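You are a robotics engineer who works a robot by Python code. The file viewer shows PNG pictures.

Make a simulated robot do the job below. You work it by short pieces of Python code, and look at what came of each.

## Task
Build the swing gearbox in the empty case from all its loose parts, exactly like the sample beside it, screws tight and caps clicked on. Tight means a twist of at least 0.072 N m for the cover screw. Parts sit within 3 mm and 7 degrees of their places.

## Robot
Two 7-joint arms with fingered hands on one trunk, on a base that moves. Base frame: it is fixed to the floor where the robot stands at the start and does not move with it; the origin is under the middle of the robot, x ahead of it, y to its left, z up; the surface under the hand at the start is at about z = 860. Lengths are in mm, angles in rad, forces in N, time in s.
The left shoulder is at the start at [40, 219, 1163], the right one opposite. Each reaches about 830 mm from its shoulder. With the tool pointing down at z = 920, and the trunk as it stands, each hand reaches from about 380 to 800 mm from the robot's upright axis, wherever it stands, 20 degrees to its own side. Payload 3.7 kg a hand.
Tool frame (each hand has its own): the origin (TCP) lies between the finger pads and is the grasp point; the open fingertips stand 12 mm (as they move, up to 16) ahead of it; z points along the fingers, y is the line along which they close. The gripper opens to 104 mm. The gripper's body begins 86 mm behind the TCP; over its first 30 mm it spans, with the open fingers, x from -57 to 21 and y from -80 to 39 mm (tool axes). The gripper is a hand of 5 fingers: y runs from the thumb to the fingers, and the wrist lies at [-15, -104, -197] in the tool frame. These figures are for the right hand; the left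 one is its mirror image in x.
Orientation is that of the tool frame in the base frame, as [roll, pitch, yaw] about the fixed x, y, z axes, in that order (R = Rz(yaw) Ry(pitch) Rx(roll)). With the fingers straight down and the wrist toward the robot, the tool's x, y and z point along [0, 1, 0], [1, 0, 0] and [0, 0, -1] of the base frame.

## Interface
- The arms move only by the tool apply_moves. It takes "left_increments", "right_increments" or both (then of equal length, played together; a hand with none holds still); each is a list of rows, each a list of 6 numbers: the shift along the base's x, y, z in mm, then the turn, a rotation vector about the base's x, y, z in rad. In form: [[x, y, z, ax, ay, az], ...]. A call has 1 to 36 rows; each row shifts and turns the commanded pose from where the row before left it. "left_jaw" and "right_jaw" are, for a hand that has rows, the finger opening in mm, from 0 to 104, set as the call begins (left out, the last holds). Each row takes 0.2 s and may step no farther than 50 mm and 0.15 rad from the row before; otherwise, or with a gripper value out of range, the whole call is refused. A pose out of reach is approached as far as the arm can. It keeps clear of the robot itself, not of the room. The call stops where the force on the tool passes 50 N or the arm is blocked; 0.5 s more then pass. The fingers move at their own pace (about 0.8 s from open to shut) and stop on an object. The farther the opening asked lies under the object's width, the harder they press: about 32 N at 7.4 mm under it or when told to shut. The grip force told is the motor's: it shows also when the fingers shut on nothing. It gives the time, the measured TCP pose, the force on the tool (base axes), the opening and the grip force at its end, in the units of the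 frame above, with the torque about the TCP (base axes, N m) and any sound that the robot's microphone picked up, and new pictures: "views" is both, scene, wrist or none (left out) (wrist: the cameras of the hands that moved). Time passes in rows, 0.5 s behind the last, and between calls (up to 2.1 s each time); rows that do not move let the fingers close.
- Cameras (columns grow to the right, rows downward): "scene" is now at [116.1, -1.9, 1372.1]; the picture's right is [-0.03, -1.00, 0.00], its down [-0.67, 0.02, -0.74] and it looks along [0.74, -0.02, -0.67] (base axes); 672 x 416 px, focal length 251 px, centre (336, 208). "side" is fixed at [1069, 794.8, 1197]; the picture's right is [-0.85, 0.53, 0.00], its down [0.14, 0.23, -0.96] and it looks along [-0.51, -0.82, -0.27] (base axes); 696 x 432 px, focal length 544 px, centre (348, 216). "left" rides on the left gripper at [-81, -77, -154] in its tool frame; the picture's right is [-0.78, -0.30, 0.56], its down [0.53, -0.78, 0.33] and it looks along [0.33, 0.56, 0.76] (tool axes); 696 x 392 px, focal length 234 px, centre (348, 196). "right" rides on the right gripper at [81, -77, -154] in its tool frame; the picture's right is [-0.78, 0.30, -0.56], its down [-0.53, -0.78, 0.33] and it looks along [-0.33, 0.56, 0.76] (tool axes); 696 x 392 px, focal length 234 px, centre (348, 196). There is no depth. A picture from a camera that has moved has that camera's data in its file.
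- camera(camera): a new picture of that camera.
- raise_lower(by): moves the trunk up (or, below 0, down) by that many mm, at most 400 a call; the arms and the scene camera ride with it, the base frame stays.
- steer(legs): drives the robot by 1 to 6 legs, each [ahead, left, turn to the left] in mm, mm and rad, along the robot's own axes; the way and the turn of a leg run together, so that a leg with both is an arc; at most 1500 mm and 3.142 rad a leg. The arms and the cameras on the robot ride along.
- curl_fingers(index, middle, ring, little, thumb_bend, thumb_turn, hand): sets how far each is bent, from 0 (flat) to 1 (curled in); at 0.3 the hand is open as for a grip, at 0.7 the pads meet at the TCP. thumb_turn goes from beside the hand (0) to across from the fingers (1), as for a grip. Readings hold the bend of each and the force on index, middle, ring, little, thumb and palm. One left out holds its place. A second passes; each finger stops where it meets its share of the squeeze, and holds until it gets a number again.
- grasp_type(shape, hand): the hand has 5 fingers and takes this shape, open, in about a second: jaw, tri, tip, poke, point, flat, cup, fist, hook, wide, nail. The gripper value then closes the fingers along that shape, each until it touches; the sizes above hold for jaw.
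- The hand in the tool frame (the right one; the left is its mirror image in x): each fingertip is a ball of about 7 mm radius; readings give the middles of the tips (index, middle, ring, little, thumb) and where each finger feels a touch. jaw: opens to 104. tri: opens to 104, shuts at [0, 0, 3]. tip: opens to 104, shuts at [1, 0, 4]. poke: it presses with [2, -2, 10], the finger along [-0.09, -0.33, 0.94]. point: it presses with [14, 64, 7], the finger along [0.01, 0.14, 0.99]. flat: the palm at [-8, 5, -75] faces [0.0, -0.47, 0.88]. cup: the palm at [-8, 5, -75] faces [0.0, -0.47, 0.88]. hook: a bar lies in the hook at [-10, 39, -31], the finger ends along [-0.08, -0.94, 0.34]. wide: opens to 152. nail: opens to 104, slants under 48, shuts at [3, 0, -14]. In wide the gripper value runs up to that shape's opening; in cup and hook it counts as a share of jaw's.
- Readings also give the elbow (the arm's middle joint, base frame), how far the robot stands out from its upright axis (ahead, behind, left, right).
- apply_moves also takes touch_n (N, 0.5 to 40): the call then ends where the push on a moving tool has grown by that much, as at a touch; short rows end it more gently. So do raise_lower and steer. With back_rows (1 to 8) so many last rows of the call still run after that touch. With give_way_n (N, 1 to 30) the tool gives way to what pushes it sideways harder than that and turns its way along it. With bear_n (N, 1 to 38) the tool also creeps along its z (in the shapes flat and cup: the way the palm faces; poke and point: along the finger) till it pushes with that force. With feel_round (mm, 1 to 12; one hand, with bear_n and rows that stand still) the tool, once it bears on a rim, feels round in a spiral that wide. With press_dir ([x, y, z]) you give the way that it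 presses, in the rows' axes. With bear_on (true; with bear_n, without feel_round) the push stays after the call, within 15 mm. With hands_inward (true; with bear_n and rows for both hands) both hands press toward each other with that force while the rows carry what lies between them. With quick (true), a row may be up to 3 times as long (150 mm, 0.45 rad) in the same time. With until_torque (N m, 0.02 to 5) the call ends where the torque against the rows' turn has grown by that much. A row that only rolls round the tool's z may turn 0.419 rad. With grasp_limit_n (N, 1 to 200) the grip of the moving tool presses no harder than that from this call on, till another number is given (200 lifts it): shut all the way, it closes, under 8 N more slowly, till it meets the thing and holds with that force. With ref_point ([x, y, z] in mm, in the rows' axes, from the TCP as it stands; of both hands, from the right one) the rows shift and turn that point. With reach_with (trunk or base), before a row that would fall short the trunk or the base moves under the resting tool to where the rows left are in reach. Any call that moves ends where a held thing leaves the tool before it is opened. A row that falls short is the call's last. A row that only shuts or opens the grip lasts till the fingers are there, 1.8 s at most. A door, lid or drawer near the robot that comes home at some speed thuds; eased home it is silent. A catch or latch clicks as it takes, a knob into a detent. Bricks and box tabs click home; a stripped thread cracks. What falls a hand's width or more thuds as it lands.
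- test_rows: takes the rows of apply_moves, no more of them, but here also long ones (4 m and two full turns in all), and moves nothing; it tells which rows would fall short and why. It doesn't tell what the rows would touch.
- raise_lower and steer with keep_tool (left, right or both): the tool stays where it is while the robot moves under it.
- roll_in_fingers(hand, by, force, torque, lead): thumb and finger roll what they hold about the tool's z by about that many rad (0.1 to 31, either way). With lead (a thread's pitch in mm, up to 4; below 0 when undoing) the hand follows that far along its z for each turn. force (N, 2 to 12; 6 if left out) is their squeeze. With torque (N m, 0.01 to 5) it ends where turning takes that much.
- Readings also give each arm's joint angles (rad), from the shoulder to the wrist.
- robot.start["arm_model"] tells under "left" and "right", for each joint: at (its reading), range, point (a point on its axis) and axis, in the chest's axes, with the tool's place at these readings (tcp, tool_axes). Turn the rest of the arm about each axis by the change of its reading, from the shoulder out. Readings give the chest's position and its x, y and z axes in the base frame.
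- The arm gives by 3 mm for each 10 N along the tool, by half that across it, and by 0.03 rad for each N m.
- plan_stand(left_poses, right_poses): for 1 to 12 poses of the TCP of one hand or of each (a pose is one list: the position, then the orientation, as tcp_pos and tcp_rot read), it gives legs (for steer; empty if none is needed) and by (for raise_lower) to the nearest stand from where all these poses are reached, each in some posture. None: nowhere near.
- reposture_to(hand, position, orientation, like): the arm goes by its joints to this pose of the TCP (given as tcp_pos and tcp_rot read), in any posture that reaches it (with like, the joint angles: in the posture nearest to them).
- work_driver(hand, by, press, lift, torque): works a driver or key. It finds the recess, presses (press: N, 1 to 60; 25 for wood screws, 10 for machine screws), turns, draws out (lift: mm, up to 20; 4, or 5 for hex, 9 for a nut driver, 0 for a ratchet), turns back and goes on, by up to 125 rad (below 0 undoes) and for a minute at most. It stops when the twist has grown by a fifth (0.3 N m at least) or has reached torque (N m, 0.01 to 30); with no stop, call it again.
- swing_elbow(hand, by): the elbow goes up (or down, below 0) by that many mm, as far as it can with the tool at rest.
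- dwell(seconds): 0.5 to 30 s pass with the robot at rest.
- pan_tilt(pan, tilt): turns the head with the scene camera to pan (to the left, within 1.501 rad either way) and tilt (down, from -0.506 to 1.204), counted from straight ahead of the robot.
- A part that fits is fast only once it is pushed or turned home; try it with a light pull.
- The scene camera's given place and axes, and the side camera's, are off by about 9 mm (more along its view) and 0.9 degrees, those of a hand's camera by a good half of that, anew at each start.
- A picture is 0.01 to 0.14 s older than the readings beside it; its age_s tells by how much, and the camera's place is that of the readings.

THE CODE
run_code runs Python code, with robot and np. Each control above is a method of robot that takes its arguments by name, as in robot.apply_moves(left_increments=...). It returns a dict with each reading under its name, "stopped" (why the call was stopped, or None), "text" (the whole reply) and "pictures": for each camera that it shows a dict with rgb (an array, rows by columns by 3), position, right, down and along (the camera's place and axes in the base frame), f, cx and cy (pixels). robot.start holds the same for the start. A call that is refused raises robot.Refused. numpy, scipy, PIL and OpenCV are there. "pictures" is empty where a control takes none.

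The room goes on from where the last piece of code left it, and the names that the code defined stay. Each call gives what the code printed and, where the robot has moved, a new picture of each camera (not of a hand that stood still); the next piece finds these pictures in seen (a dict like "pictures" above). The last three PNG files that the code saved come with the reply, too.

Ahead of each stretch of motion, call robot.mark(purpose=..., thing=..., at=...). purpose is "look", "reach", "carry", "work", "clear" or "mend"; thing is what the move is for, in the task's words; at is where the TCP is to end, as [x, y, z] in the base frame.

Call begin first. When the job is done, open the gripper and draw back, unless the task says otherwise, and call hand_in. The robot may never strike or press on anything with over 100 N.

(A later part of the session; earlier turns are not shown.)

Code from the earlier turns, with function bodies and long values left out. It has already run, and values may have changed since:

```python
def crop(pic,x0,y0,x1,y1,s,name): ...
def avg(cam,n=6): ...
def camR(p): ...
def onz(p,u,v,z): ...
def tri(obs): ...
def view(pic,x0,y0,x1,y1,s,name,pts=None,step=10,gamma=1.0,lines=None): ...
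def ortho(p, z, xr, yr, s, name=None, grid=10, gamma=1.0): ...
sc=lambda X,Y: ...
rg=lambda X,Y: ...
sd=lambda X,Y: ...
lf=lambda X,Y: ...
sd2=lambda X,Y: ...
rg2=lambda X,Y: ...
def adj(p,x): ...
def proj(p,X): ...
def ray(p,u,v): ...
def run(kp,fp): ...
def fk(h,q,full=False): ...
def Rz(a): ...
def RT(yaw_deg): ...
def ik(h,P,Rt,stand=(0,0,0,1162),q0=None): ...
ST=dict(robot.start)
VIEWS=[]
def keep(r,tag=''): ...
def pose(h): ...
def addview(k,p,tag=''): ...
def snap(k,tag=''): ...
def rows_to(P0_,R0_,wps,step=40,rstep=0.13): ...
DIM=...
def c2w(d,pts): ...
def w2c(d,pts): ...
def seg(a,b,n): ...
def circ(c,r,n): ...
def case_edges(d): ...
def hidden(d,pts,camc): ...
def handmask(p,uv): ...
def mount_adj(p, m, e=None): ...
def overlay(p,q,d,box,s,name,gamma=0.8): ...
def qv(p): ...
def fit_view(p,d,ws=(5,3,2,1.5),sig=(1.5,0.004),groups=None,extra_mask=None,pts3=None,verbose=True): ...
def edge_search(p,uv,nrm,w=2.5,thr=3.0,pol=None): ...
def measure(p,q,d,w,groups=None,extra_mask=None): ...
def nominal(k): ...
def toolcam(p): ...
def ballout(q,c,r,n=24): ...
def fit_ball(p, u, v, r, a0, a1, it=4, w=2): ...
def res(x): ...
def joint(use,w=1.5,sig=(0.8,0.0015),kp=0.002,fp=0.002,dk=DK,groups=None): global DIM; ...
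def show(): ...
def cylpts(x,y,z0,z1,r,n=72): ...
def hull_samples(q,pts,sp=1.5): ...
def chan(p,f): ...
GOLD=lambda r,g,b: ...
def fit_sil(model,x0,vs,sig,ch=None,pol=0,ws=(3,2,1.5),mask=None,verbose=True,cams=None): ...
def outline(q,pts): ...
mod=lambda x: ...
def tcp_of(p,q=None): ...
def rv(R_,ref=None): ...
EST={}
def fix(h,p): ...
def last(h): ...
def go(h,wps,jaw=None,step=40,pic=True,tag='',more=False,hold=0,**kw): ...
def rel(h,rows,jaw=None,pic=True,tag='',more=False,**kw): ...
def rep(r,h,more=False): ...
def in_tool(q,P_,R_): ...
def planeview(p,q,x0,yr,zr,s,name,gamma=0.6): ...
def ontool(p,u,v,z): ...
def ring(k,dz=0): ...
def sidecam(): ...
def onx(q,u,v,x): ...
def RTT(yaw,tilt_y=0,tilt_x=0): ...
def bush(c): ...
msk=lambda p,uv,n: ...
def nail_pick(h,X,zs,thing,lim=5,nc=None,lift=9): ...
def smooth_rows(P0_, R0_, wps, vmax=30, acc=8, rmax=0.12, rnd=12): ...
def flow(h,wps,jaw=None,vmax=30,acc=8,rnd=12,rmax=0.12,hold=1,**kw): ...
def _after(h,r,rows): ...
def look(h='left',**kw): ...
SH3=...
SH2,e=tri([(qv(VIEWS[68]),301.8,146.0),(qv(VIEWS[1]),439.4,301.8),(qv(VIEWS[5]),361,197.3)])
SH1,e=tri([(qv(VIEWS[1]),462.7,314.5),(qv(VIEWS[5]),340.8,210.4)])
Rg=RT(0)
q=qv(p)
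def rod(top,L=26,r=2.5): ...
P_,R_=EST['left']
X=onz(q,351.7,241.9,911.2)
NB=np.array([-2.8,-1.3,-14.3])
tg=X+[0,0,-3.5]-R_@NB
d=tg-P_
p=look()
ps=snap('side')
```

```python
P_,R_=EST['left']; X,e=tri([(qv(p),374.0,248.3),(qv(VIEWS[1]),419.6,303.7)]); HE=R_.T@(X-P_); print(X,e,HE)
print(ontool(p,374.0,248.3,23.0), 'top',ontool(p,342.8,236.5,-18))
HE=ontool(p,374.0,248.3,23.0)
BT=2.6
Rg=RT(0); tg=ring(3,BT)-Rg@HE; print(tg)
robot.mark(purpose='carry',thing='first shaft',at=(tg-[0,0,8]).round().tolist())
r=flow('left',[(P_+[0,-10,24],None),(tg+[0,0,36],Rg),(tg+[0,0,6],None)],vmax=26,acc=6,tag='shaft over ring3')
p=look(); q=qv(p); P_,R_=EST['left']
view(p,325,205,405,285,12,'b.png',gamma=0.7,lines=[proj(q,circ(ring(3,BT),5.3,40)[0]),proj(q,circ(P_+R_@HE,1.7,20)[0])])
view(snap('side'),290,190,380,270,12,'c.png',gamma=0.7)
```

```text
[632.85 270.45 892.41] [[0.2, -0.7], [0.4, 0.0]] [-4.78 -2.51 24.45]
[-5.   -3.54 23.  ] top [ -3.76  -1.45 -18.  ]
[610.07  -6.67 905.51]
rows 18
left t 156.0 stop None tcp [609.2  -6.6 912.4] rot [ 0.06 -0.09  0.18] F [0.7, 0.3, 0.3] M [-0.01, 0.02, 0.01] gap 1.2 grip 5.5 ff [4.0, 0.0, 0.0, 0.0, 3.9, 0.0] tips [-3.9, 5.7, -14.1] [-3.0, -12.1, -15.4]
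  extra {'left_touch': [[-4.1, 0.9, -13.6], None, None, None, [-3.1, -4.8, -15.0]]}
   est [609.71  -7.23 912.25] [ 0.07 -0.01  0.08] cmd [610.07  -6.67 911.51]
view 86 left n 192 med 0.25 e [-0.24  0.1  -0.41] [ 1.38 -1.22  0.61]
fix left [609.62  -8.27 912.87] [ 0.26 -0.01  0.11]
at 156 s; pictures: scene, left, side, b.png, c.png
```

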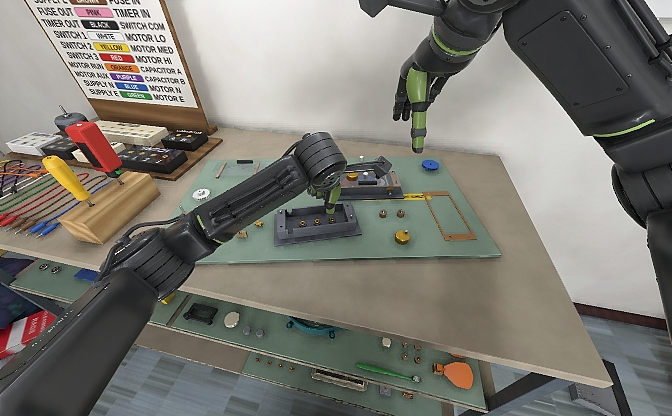

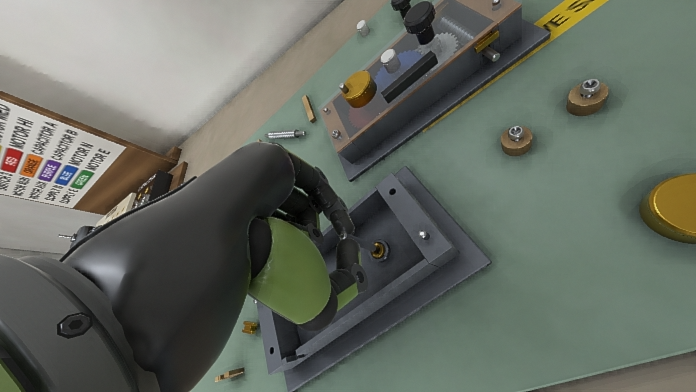

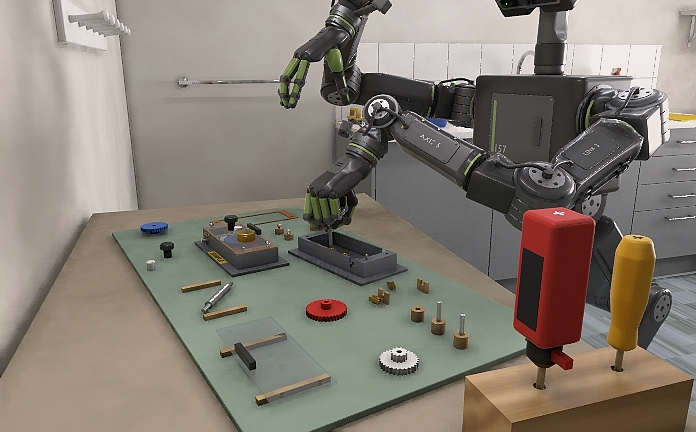

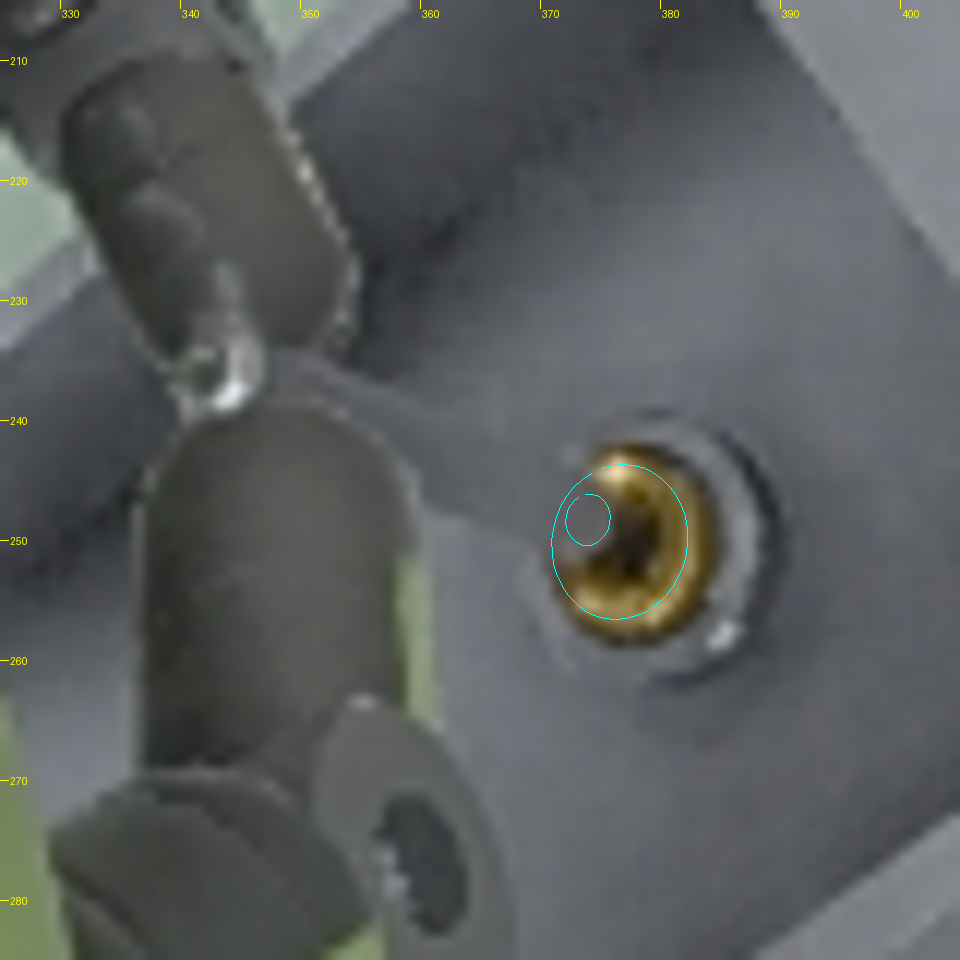

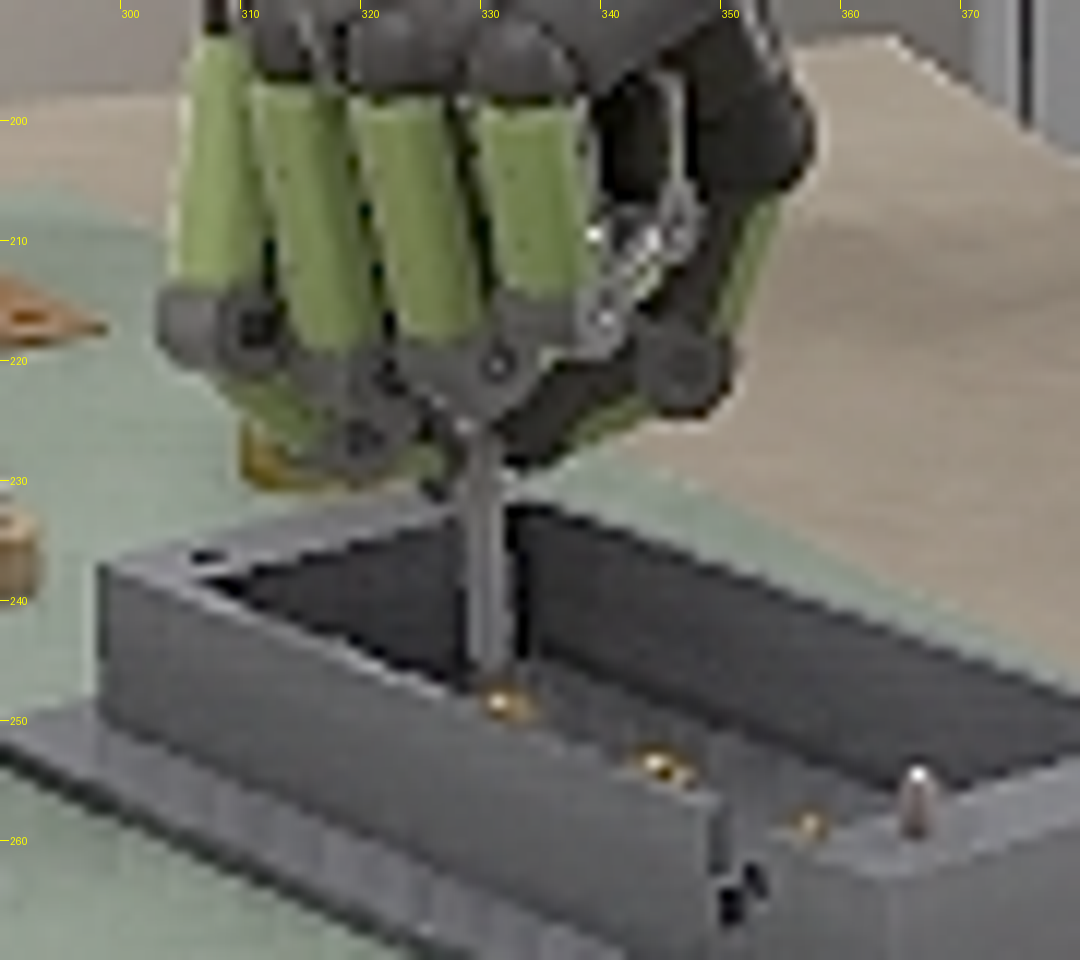

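```python
def shaft_in(k,HE,top):
    P_,R_=EST['left']; d=ring(k,BT)-(P_+R_@HE); lean=R_@np.r_[HE[:2]-top[:2],0]; print('d',d,'lean',lean)
    rows=[[d[0],d[1],d[2]+3.5],[0,0,-1.5],[0,0,-1.5],[0,0,-1.5],[0,0,-1.5]]+[[lean[0]/3,lean[1]/3,-1.3]]*3+[[0,0,-1.3]]*4
    r=rel('left',rows,touch_n=3,tag='shaft in')
    p=look(); P_,R_=EST['left']; print('depth below bushing top',ring(k,BT)[2]-(P_+R_@HE)[2])
    view(p,325,205,405,285,12,'b.png',gamma=0.7,lines=[proj(qv(p),circ(ring(k,BT),5.3,40)[0])])
    view(snap('side'),300,195,390,275,12,'c.png',gamma=0.7)
robot.mark(purpose='work',thing='first shaft',at=[609,-9,897])
shaft_in(3,HE,np.array([-3.6,-1.5]))
```

```text
d [ 0.43  1.5  -7.33] lean [-2.04 -1.4  -0.01]
left t 158.9 stop stopped in row 12 (left hand): the force on the tool changed by as much as was asked; the commanded pose now lies on the row's line, as far along as the tool got tcp [608.1  -6.6 897.5] rot [ 0.06 -0.09  0.18] F [0.5, -0.2, 2.3] M [0.04, 0.01, 0.03] gap 2.5 grip 5.0 ff [4.8, 0.0, 0.0, 0.0, 4.5, 0.0] tips [-3.9, 5.7, -14.1] [-3.5, -10.7, -15.9]
  extra {'left_touch': [[-3.8, 1.5, -12.9], None, None, None, [-3.8, -5.6, -15.0]], 'stopped in row 12 (left hand)': "the force on the tool changed by as much as was asked; the commanded pose now lies on the row's line, as far along as the tool got"}
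   est [608.18  -7.01 897.73] [ 0.19 -0.04  0.17] cmd [608.01  -8.17 893.94]
view 88 left n 171 med 0.23 e [-0.2  -0.67 -0.15] [-0.43 -1.1  -0.62]
fix left [608.26  -8.19 897.85] [ 0.3  -0.06  0.13]
depth below bushing top 7.695403181094093
at 159 s; pictures: scene, left, side, b.png, c.png
```

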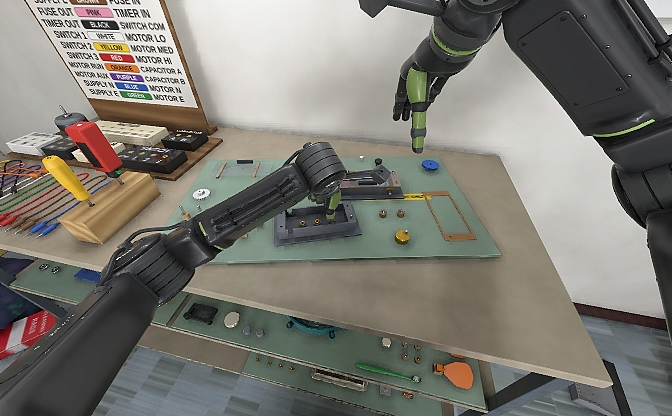

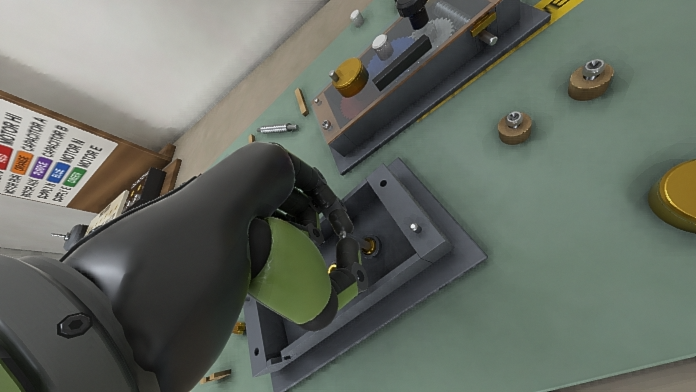

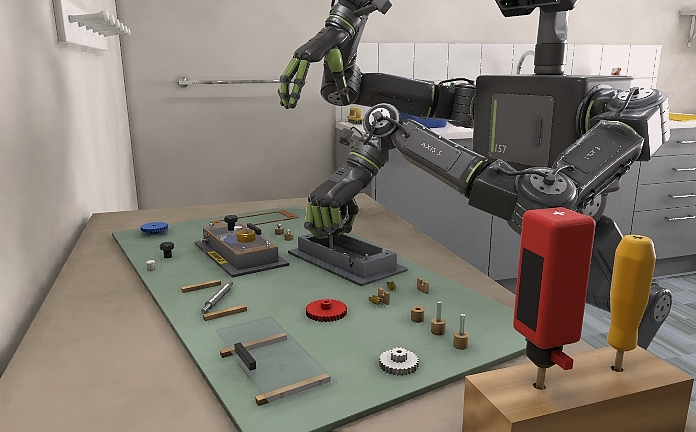

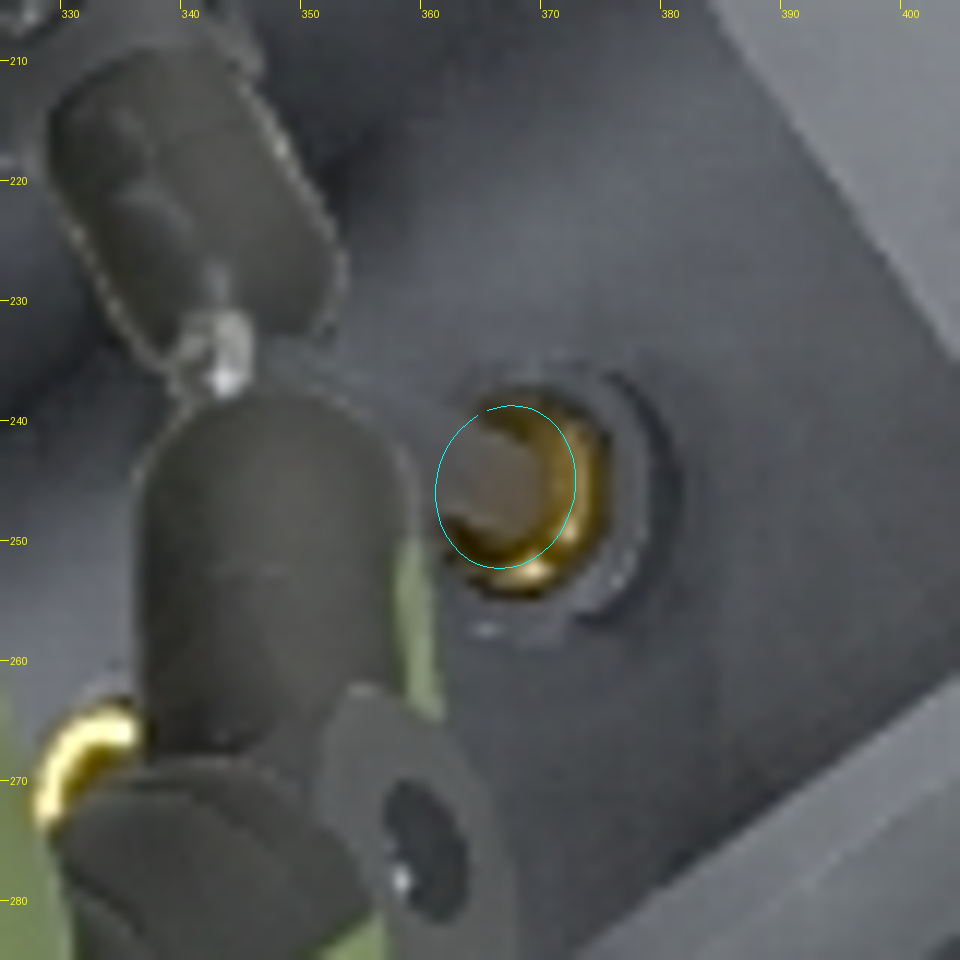

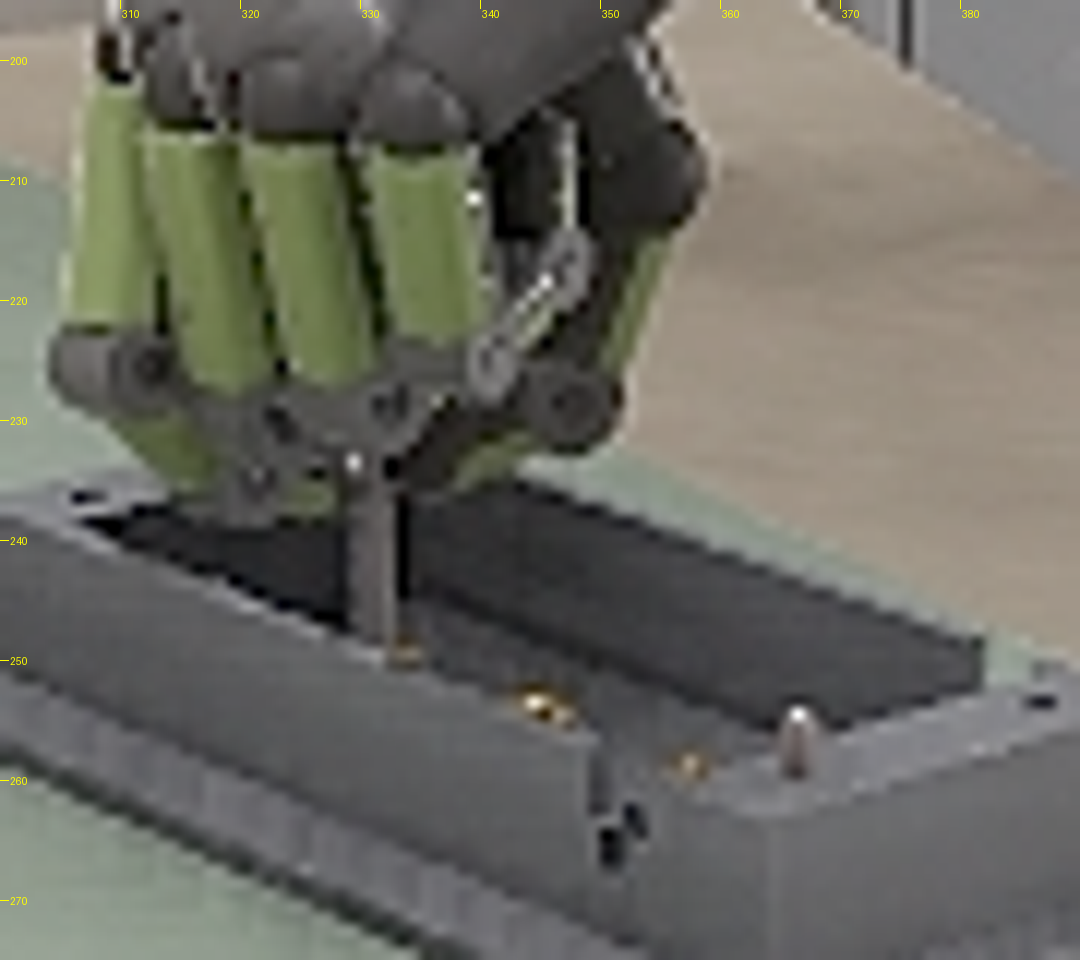

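```python
def shaft_next(SH,name,prev):
    P_,R_=EST['left']; Rg=RT(0); tg=SH+[0,0,-3.5]-Rg@NB
    robot.mark(purpose='clear',thing=prev,at=(P_+[0,0,25]).round().tolist())
    r=rel('left',[[0,0,0],[0,0,0],[0,0,3],[0,0,9],[0,0,13]],jaw=18,grasp_limit_n=20,tag='shaft released')
    p=look(); view(p,325,205,405,285,10,'a.png',gamma=0.7,lines=[outline(qv(p),rod(ring(KK,BT+33),33))])
    robot.mark(purpose='reach',thing=name,at=tg.round().tolist())
    r=flow('left',[(tg+[0,-6,30],Rg),(tg+[0,0,16],None)],vmax=45,acc=14,tag='nail over shaft')
    p=look(); view(p,310,190,400,290,10,'b.png',gamma=0.7,lines=[outline(qv(p),rod(SH))]); return p
KK=3
view(VIEWS[86],310,0,560,190,5.5,'c.png',gamma=0.8)
p=shaft_next(SH2,'second shaft','first shaft')
```

```text
left t 160.9 stop None tcp [610.   -6.  923.7] rot [ 0.06 -0.09  0.07] F [-0.6, -0.2, 0.4] M [-0.01, 0.01, 0.0] gap 17.8 grip 0.1 ff [0.0, 0.0, 0.0, 0.0, 0.0, 0.0] tips [-3.0, 16.1, -14.4] [-3.4, -16.6, -14.8]
   est [608.9   -7.04 923.26] [ 0.22 -0.05  0.12] cmd [608.26  -8.19 922.85]
view 90 left n 202 med 0.21 e [-0.7  -1.41 -0.06] [ 0.33 -0.89 -0.62]
fix left [608.13  -7.96 923.41] [ 0.29 -0.05  0.12]
rows 11
left t 163.9 stop None tcp [637.6 314.6 907. ] rot [ 0.06 -0.09  0.18] F [-1.3, 0.1, 0.6] M [-0.03, -0.01, 0.0] gap 17.8 grip 0.1 ff [0.1, 0.0, 0.1, 0.1, 0.1, 0.1] tips [-3.0, 16.1, -14.4] [-3.4, -16.6, -14.8]
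   est [637.44 314.44 908.16] [ 0.03 -0.01  0.11] cmd [636.25 315.27 909.37]
view 91 left n 17 med 0.14 e [-0.67  0.96 -0.35] [0.72 0.15 0.21]
fix left [638.15 314.28 907.41] [0.09 0.06 0.21]
at 164 s; pictures: scene, left, side, c.png, a.png, b.png
```

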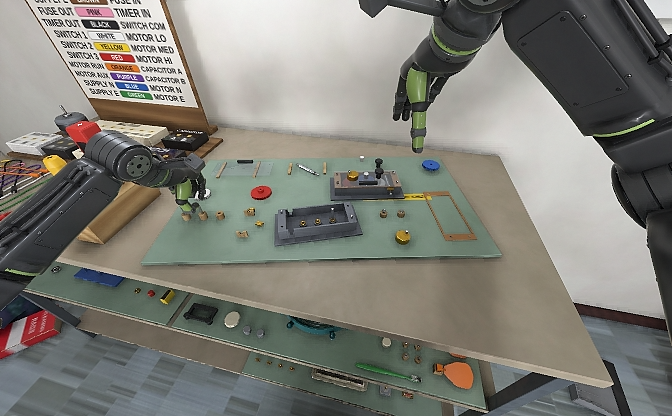

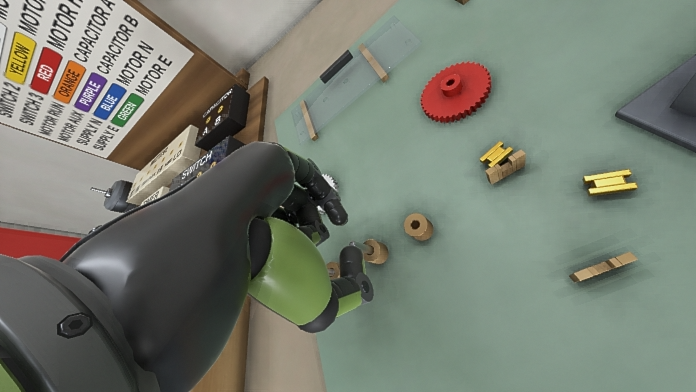

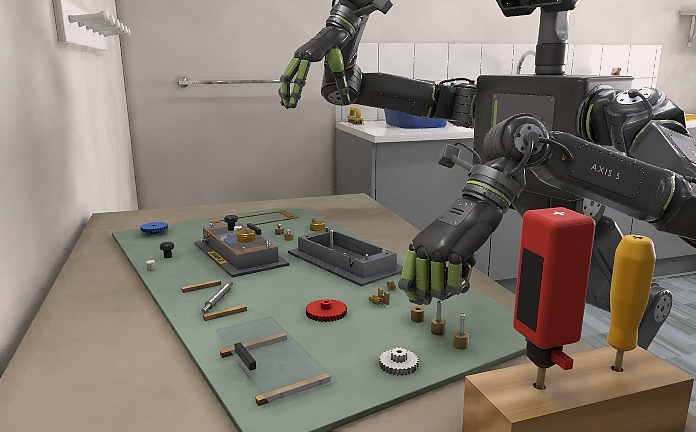

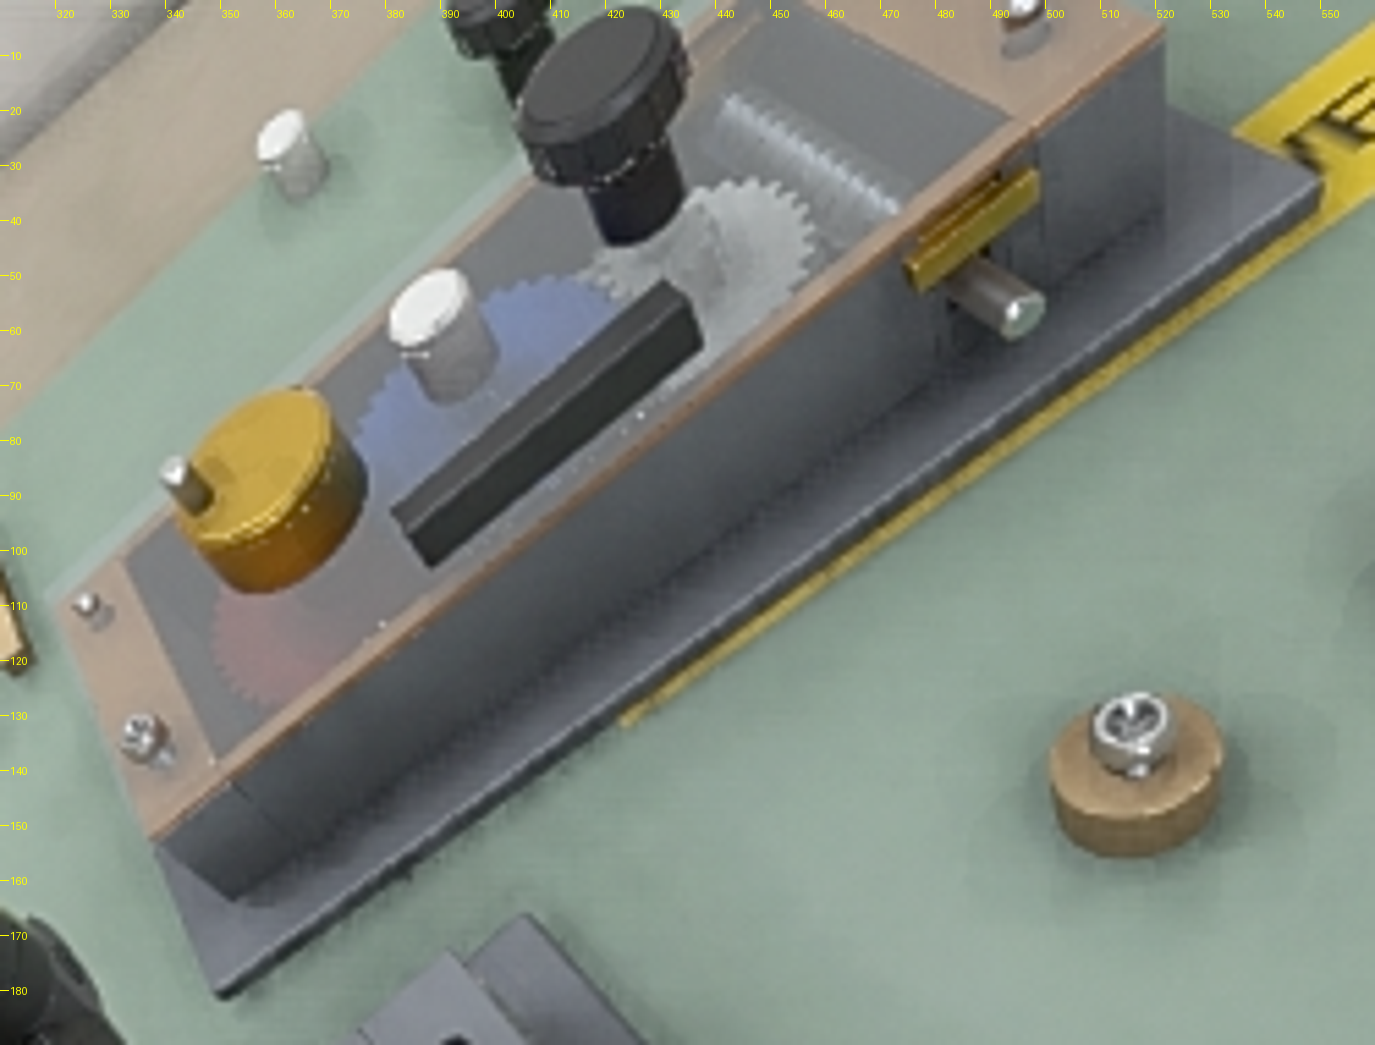

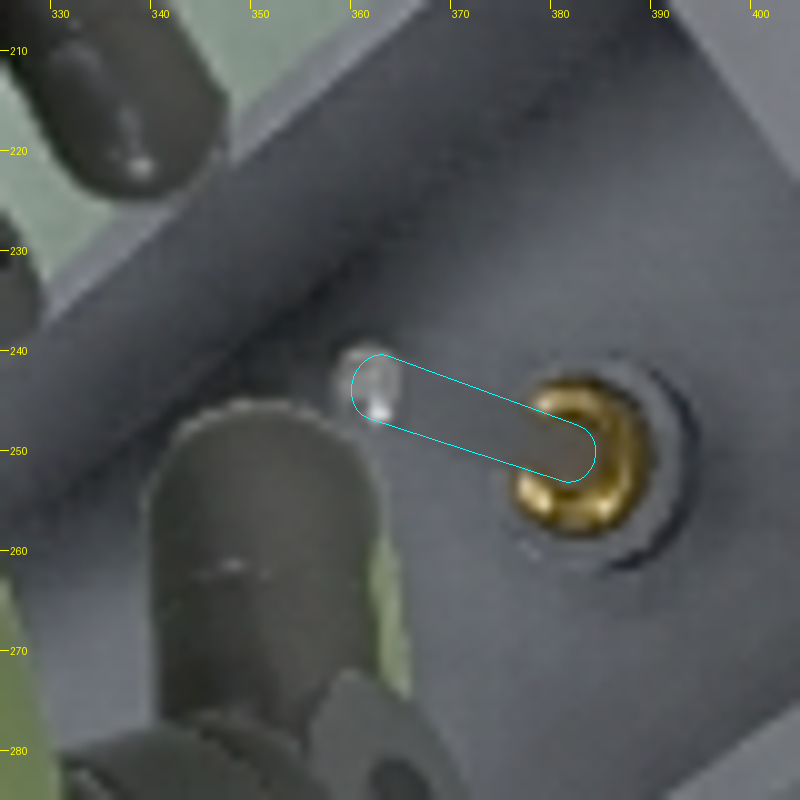

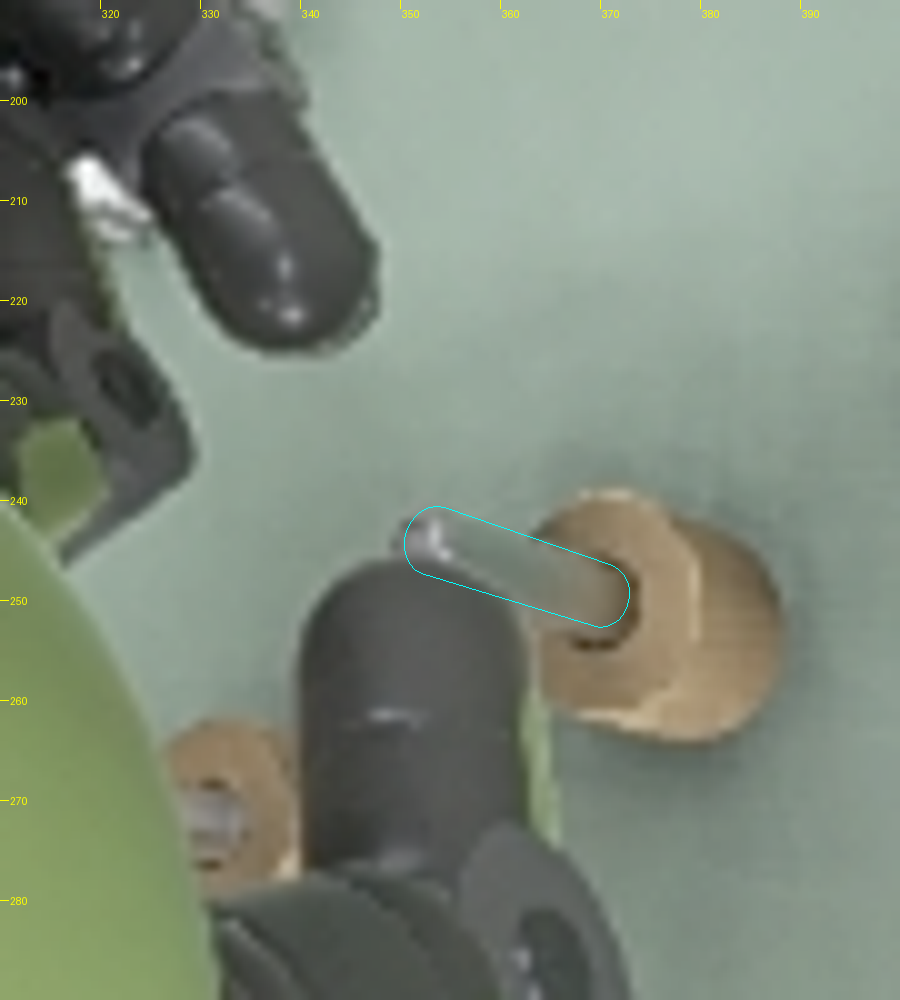

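```python
def shaft_take(u,v,k,name):
    global HE
    p=last('left'); P_,R_=EST['left']; X=onz(qv(p),u,v,911.2); tg=X+[0,0,-3.5]-R_@NB; d=tg-P_; print(X,d)
    r=rel('left',[[d[0],d[1],-7],[0,0,d[2]+7+2.5],[0,0,-2.5],[0,0,0]],tag='at shaft')
    p=look(); print('top in tool',EST['left'][1].T@(X-EST['left'][0]))
    r=rel('left',[[0,0,0]]*5,jaw=0,grasp_limit_n=5,tag='shut shaft')
    view(last('left'),320,200,385,270,10,'a.png',gamma=0.7)
    if ST['left_finger forces'][0]<1: return
    HE=np.array([-4,-2.7,23.]); Rg=RT(0); tg=ring(k,BT)-Rg@HE; P_=EST['left'][0]
    robot.mark(purpose='carry',thing=name,at=(tg-[0,0,8]).round().tolist())
    rows=[[0,0,2,0,0,0],[0,0,4,0,0,0],[0,0,6,0,0,0],[0,0,7,0,0,0]]+smooth_rows(P_+[0,0,19],EST['left'][1],[(P_+[0,-5,48],None),(tg+[0,0,36],Rg),(tg+[0,0,6],None)],vmax=26,acc=7)+[[0]*6]
    r=rel('left',rows,tag='shaft over ring')
    p=look(); q=qv(p); P_,R_=EST['left']
    view(p,325,205,405,285,12,'b.png',gamma=0.7,lines=[proj(q,circ(ring(k,BT),5.3,40)[0]),proj(q,circ(P_+R_@HE,1.7,20)[0])])
    view(snap('side'),300,195,390,275,12,'c.png',gamma=0.7,pts=proj(sidecam(),[P_+R_@HE,ring(k,BT)]))
shaft_take(351.8,244.4,2,'second shaft')
```

```text
[634.97 313.3  911.2 ] [ -1.91   1.85 -14.01]
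left t 164.8 stop None tcp [634.7 317.4 894.1] rot [ 0.   -0.09  0.07] F [-0.1, -1.0, -0.1] M [0.0, 0.02, -0.01] gap 17.8 grip 0.0 ff [0.0, 0.1, 0.0, 0.0, 0.0, 0.0] tips [-3.0, 16.1, -14.4] [-3.4, -16.6, -14.8]
   est [635.28 316.46 894.03] [0.06 0.05 0.14] cmd [636.24 316.13 893.4 ]
view 92 left n 12 med 0.05 e [ 0.04  0.72 -0.29] [ 0.51 -0.06  0.24]
fix left [634.63 316.79 894.56] [0.11 0.16 0.14]
top in tool [ -3.46   0.29 -16.65]
left t 166.8 stop None tcp [634.8 317.6 894.5] rot [ 0.   -0.09  0.18] F [1.7, 0.1, -0.8] M [0.01, 0.0, 0.01] gap 2.3 grip 4.3 ff [4.3, 0.0, 0.0, 0.0, 3.4, 0.0] tips [-3.5, 6.1, -14.8] [-2.3, -11.9, -15.5]
  extra {'left_mean force': [0.37, -0.22, -0.18], 'left_touch': [[-4.1, 1.0, -10.7], None, None, None, [-3.0, -5.1, -15.9]], 'right_mean force': [-0.02, 0.01, 0.03]}
   est [634.71 316.86 894.72] [0.07 0.07 0.15] cmd [634.63 316.79 894.56]
left t 172.1 stop None tcp [603.1  30.7 911.7] rot [-0.12 -0.43 -0.16] F [0.9, 0.0, -0.9] M [0.02, -0.04, 0.02] gap 1.5 grip 4.3 ff [4.2, 0.0, 0.0, 0.0, 4.3, 0.1] tips [-3.5, 6.1, -14.8] [-2.5, -11.2, -15.5]
  extra {'left_touch': [[-3.6, 1.0, -12.1], None, None, None, [-3.0, -5.9, -14.5]]}
   est [603.54  29.43 911.43] [-0.1  -0.23 -0.09] cmd [604.04  29.01 911.51]
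view 94 left n 201 med 0.17 e [-0.67  0.05 -0.2 ] [ 1.28 -0.3  -0.67]
fix left [602.72  28.9  910.97] [-0.14 -0.35 -0.19]
at 172 s; pictures: scene, left, side, a.png, b.png, c.png
```

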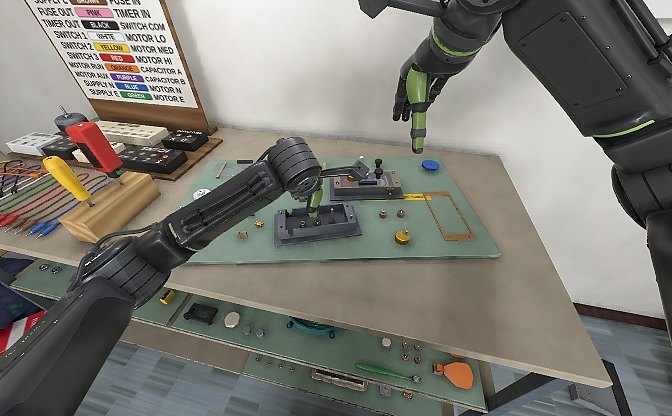

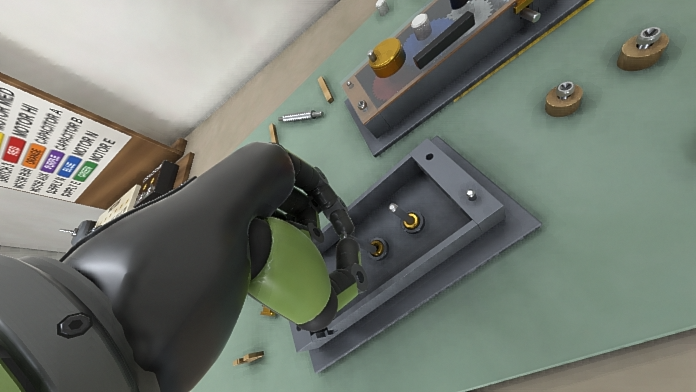

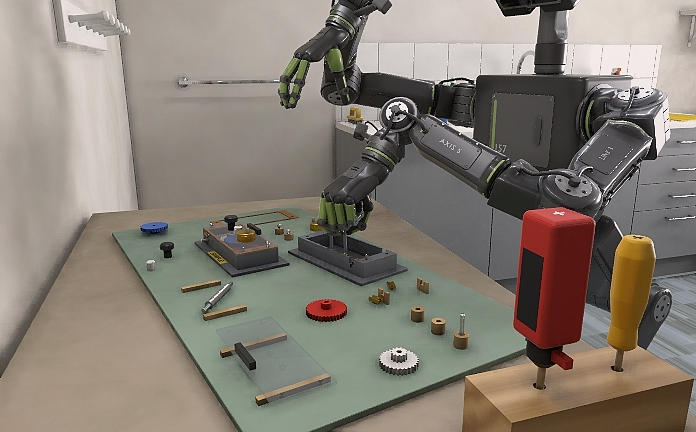

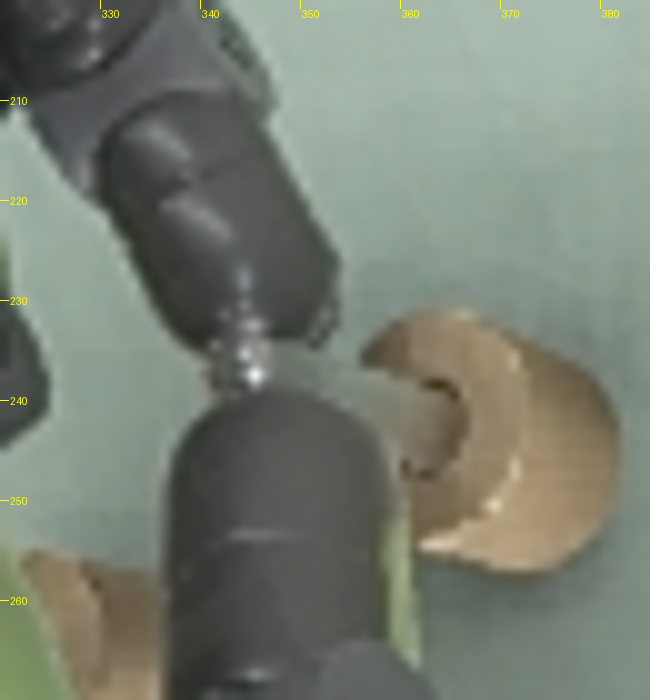

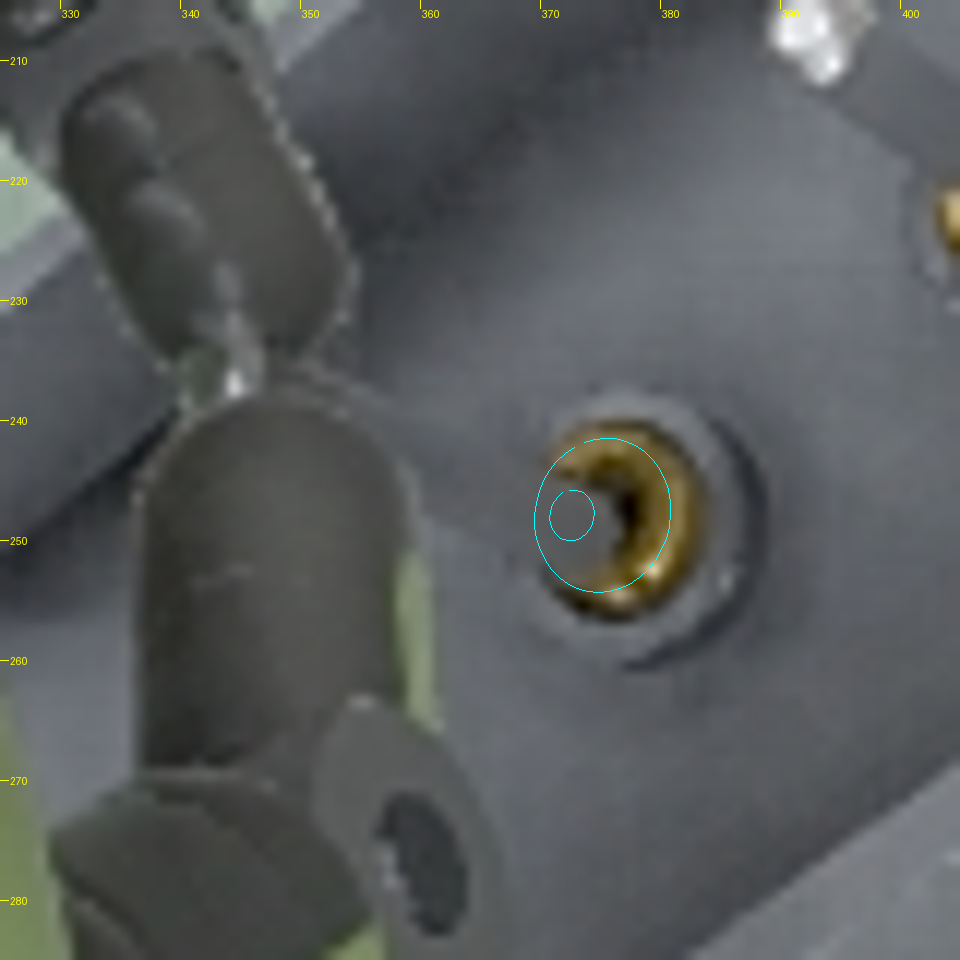

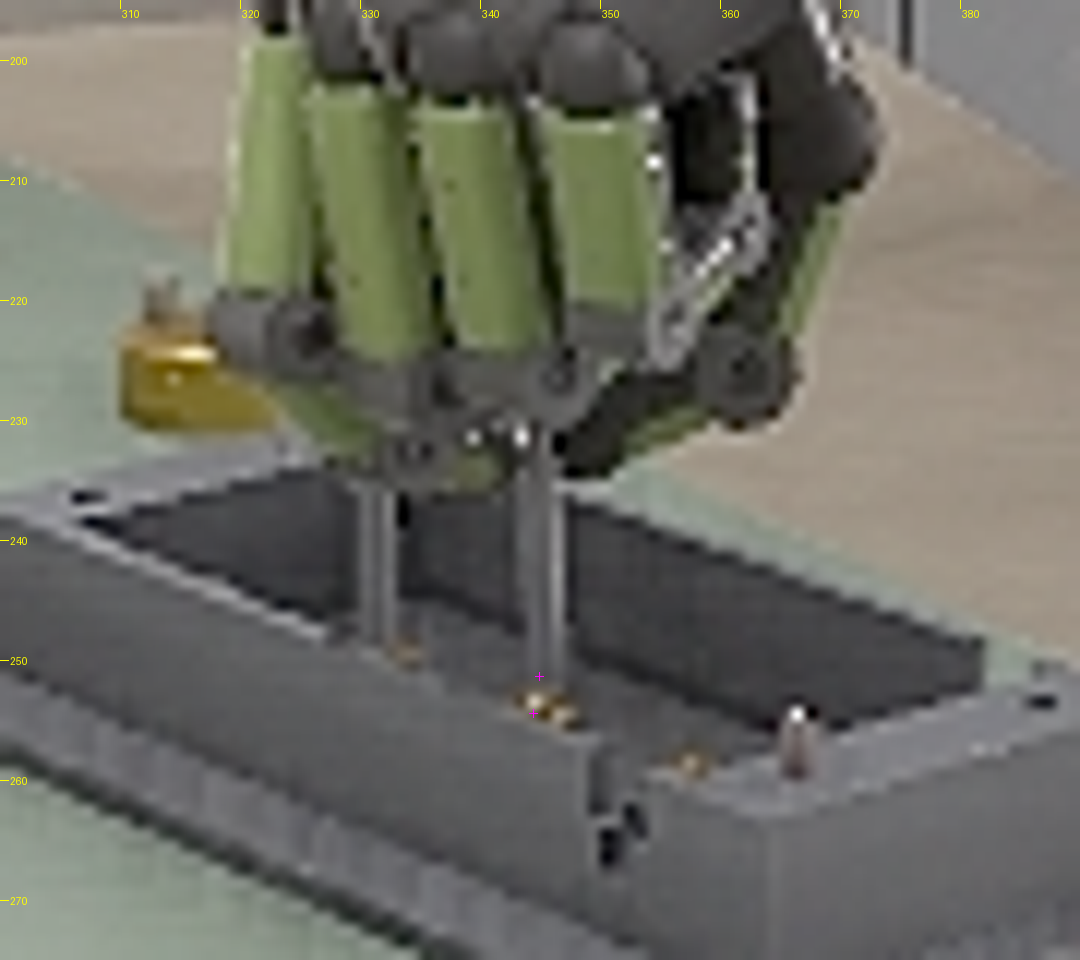

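```python
p=last('left'); HE=ontool(p,374.2,249.8,24.3); print(HE, proj(sidecam(),EST['left'][0]+EST['left'][1]@HE))
robot.mark(purpose='work',thing='second shaft',at=[604,29,899])
shaft_in(2,HE,np.array([-3.5,-1.5]))
```

```text
[-4.14 -4.22 24.3 ] [[345.66 251.88]]
d [ 2.7   0.29 -4.14] lean [-2.72 -0.63 -0.02]
left t 175.1 stop stopped in row 12 (left hand): the force on the tool changed by as much as was asked; the commanded pose now lies on the row's line, as far along as the tool got tcp [605.7  32.1 898.9] rot [-0.12 -0.43 -0.16] F [0.1, 0.1, 0.5] M [0.0, 0.01, -0.01] gap 1.7 grip 5.2 ff [4.7, 0.0, 0.0, 0.0, 4.6, 0.0] tips [-3.5, 6.1, -14.8] [-2.5, -11.2, -15.5]
  extra {'left_touch': [[-4.0, 1.0, -13.2], None, None, None, [-3.2, -4.6, -15.1]], 'stopped in row 12 (left hand)': "the force on the tool changed by as much as was asked; the commanded pose now lies on the row's line, as far along as the tool got"}
   est [604.97  30.97 899.73] [-0.18 -0.37 -0.12] cmd [602.7   28.56 895.23]
view 96 left n 193 med 0.19 e [-0.23 -0.35 -1.35] [ 1.01 -0.39 -1.82]
fix left [604.21  29.5  899.32] [-0.18 -0.33 -0.19]
depth below bushing top 7.504799168773275
at 175 s; pictures: scene, left, side, b.png, c.png
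```

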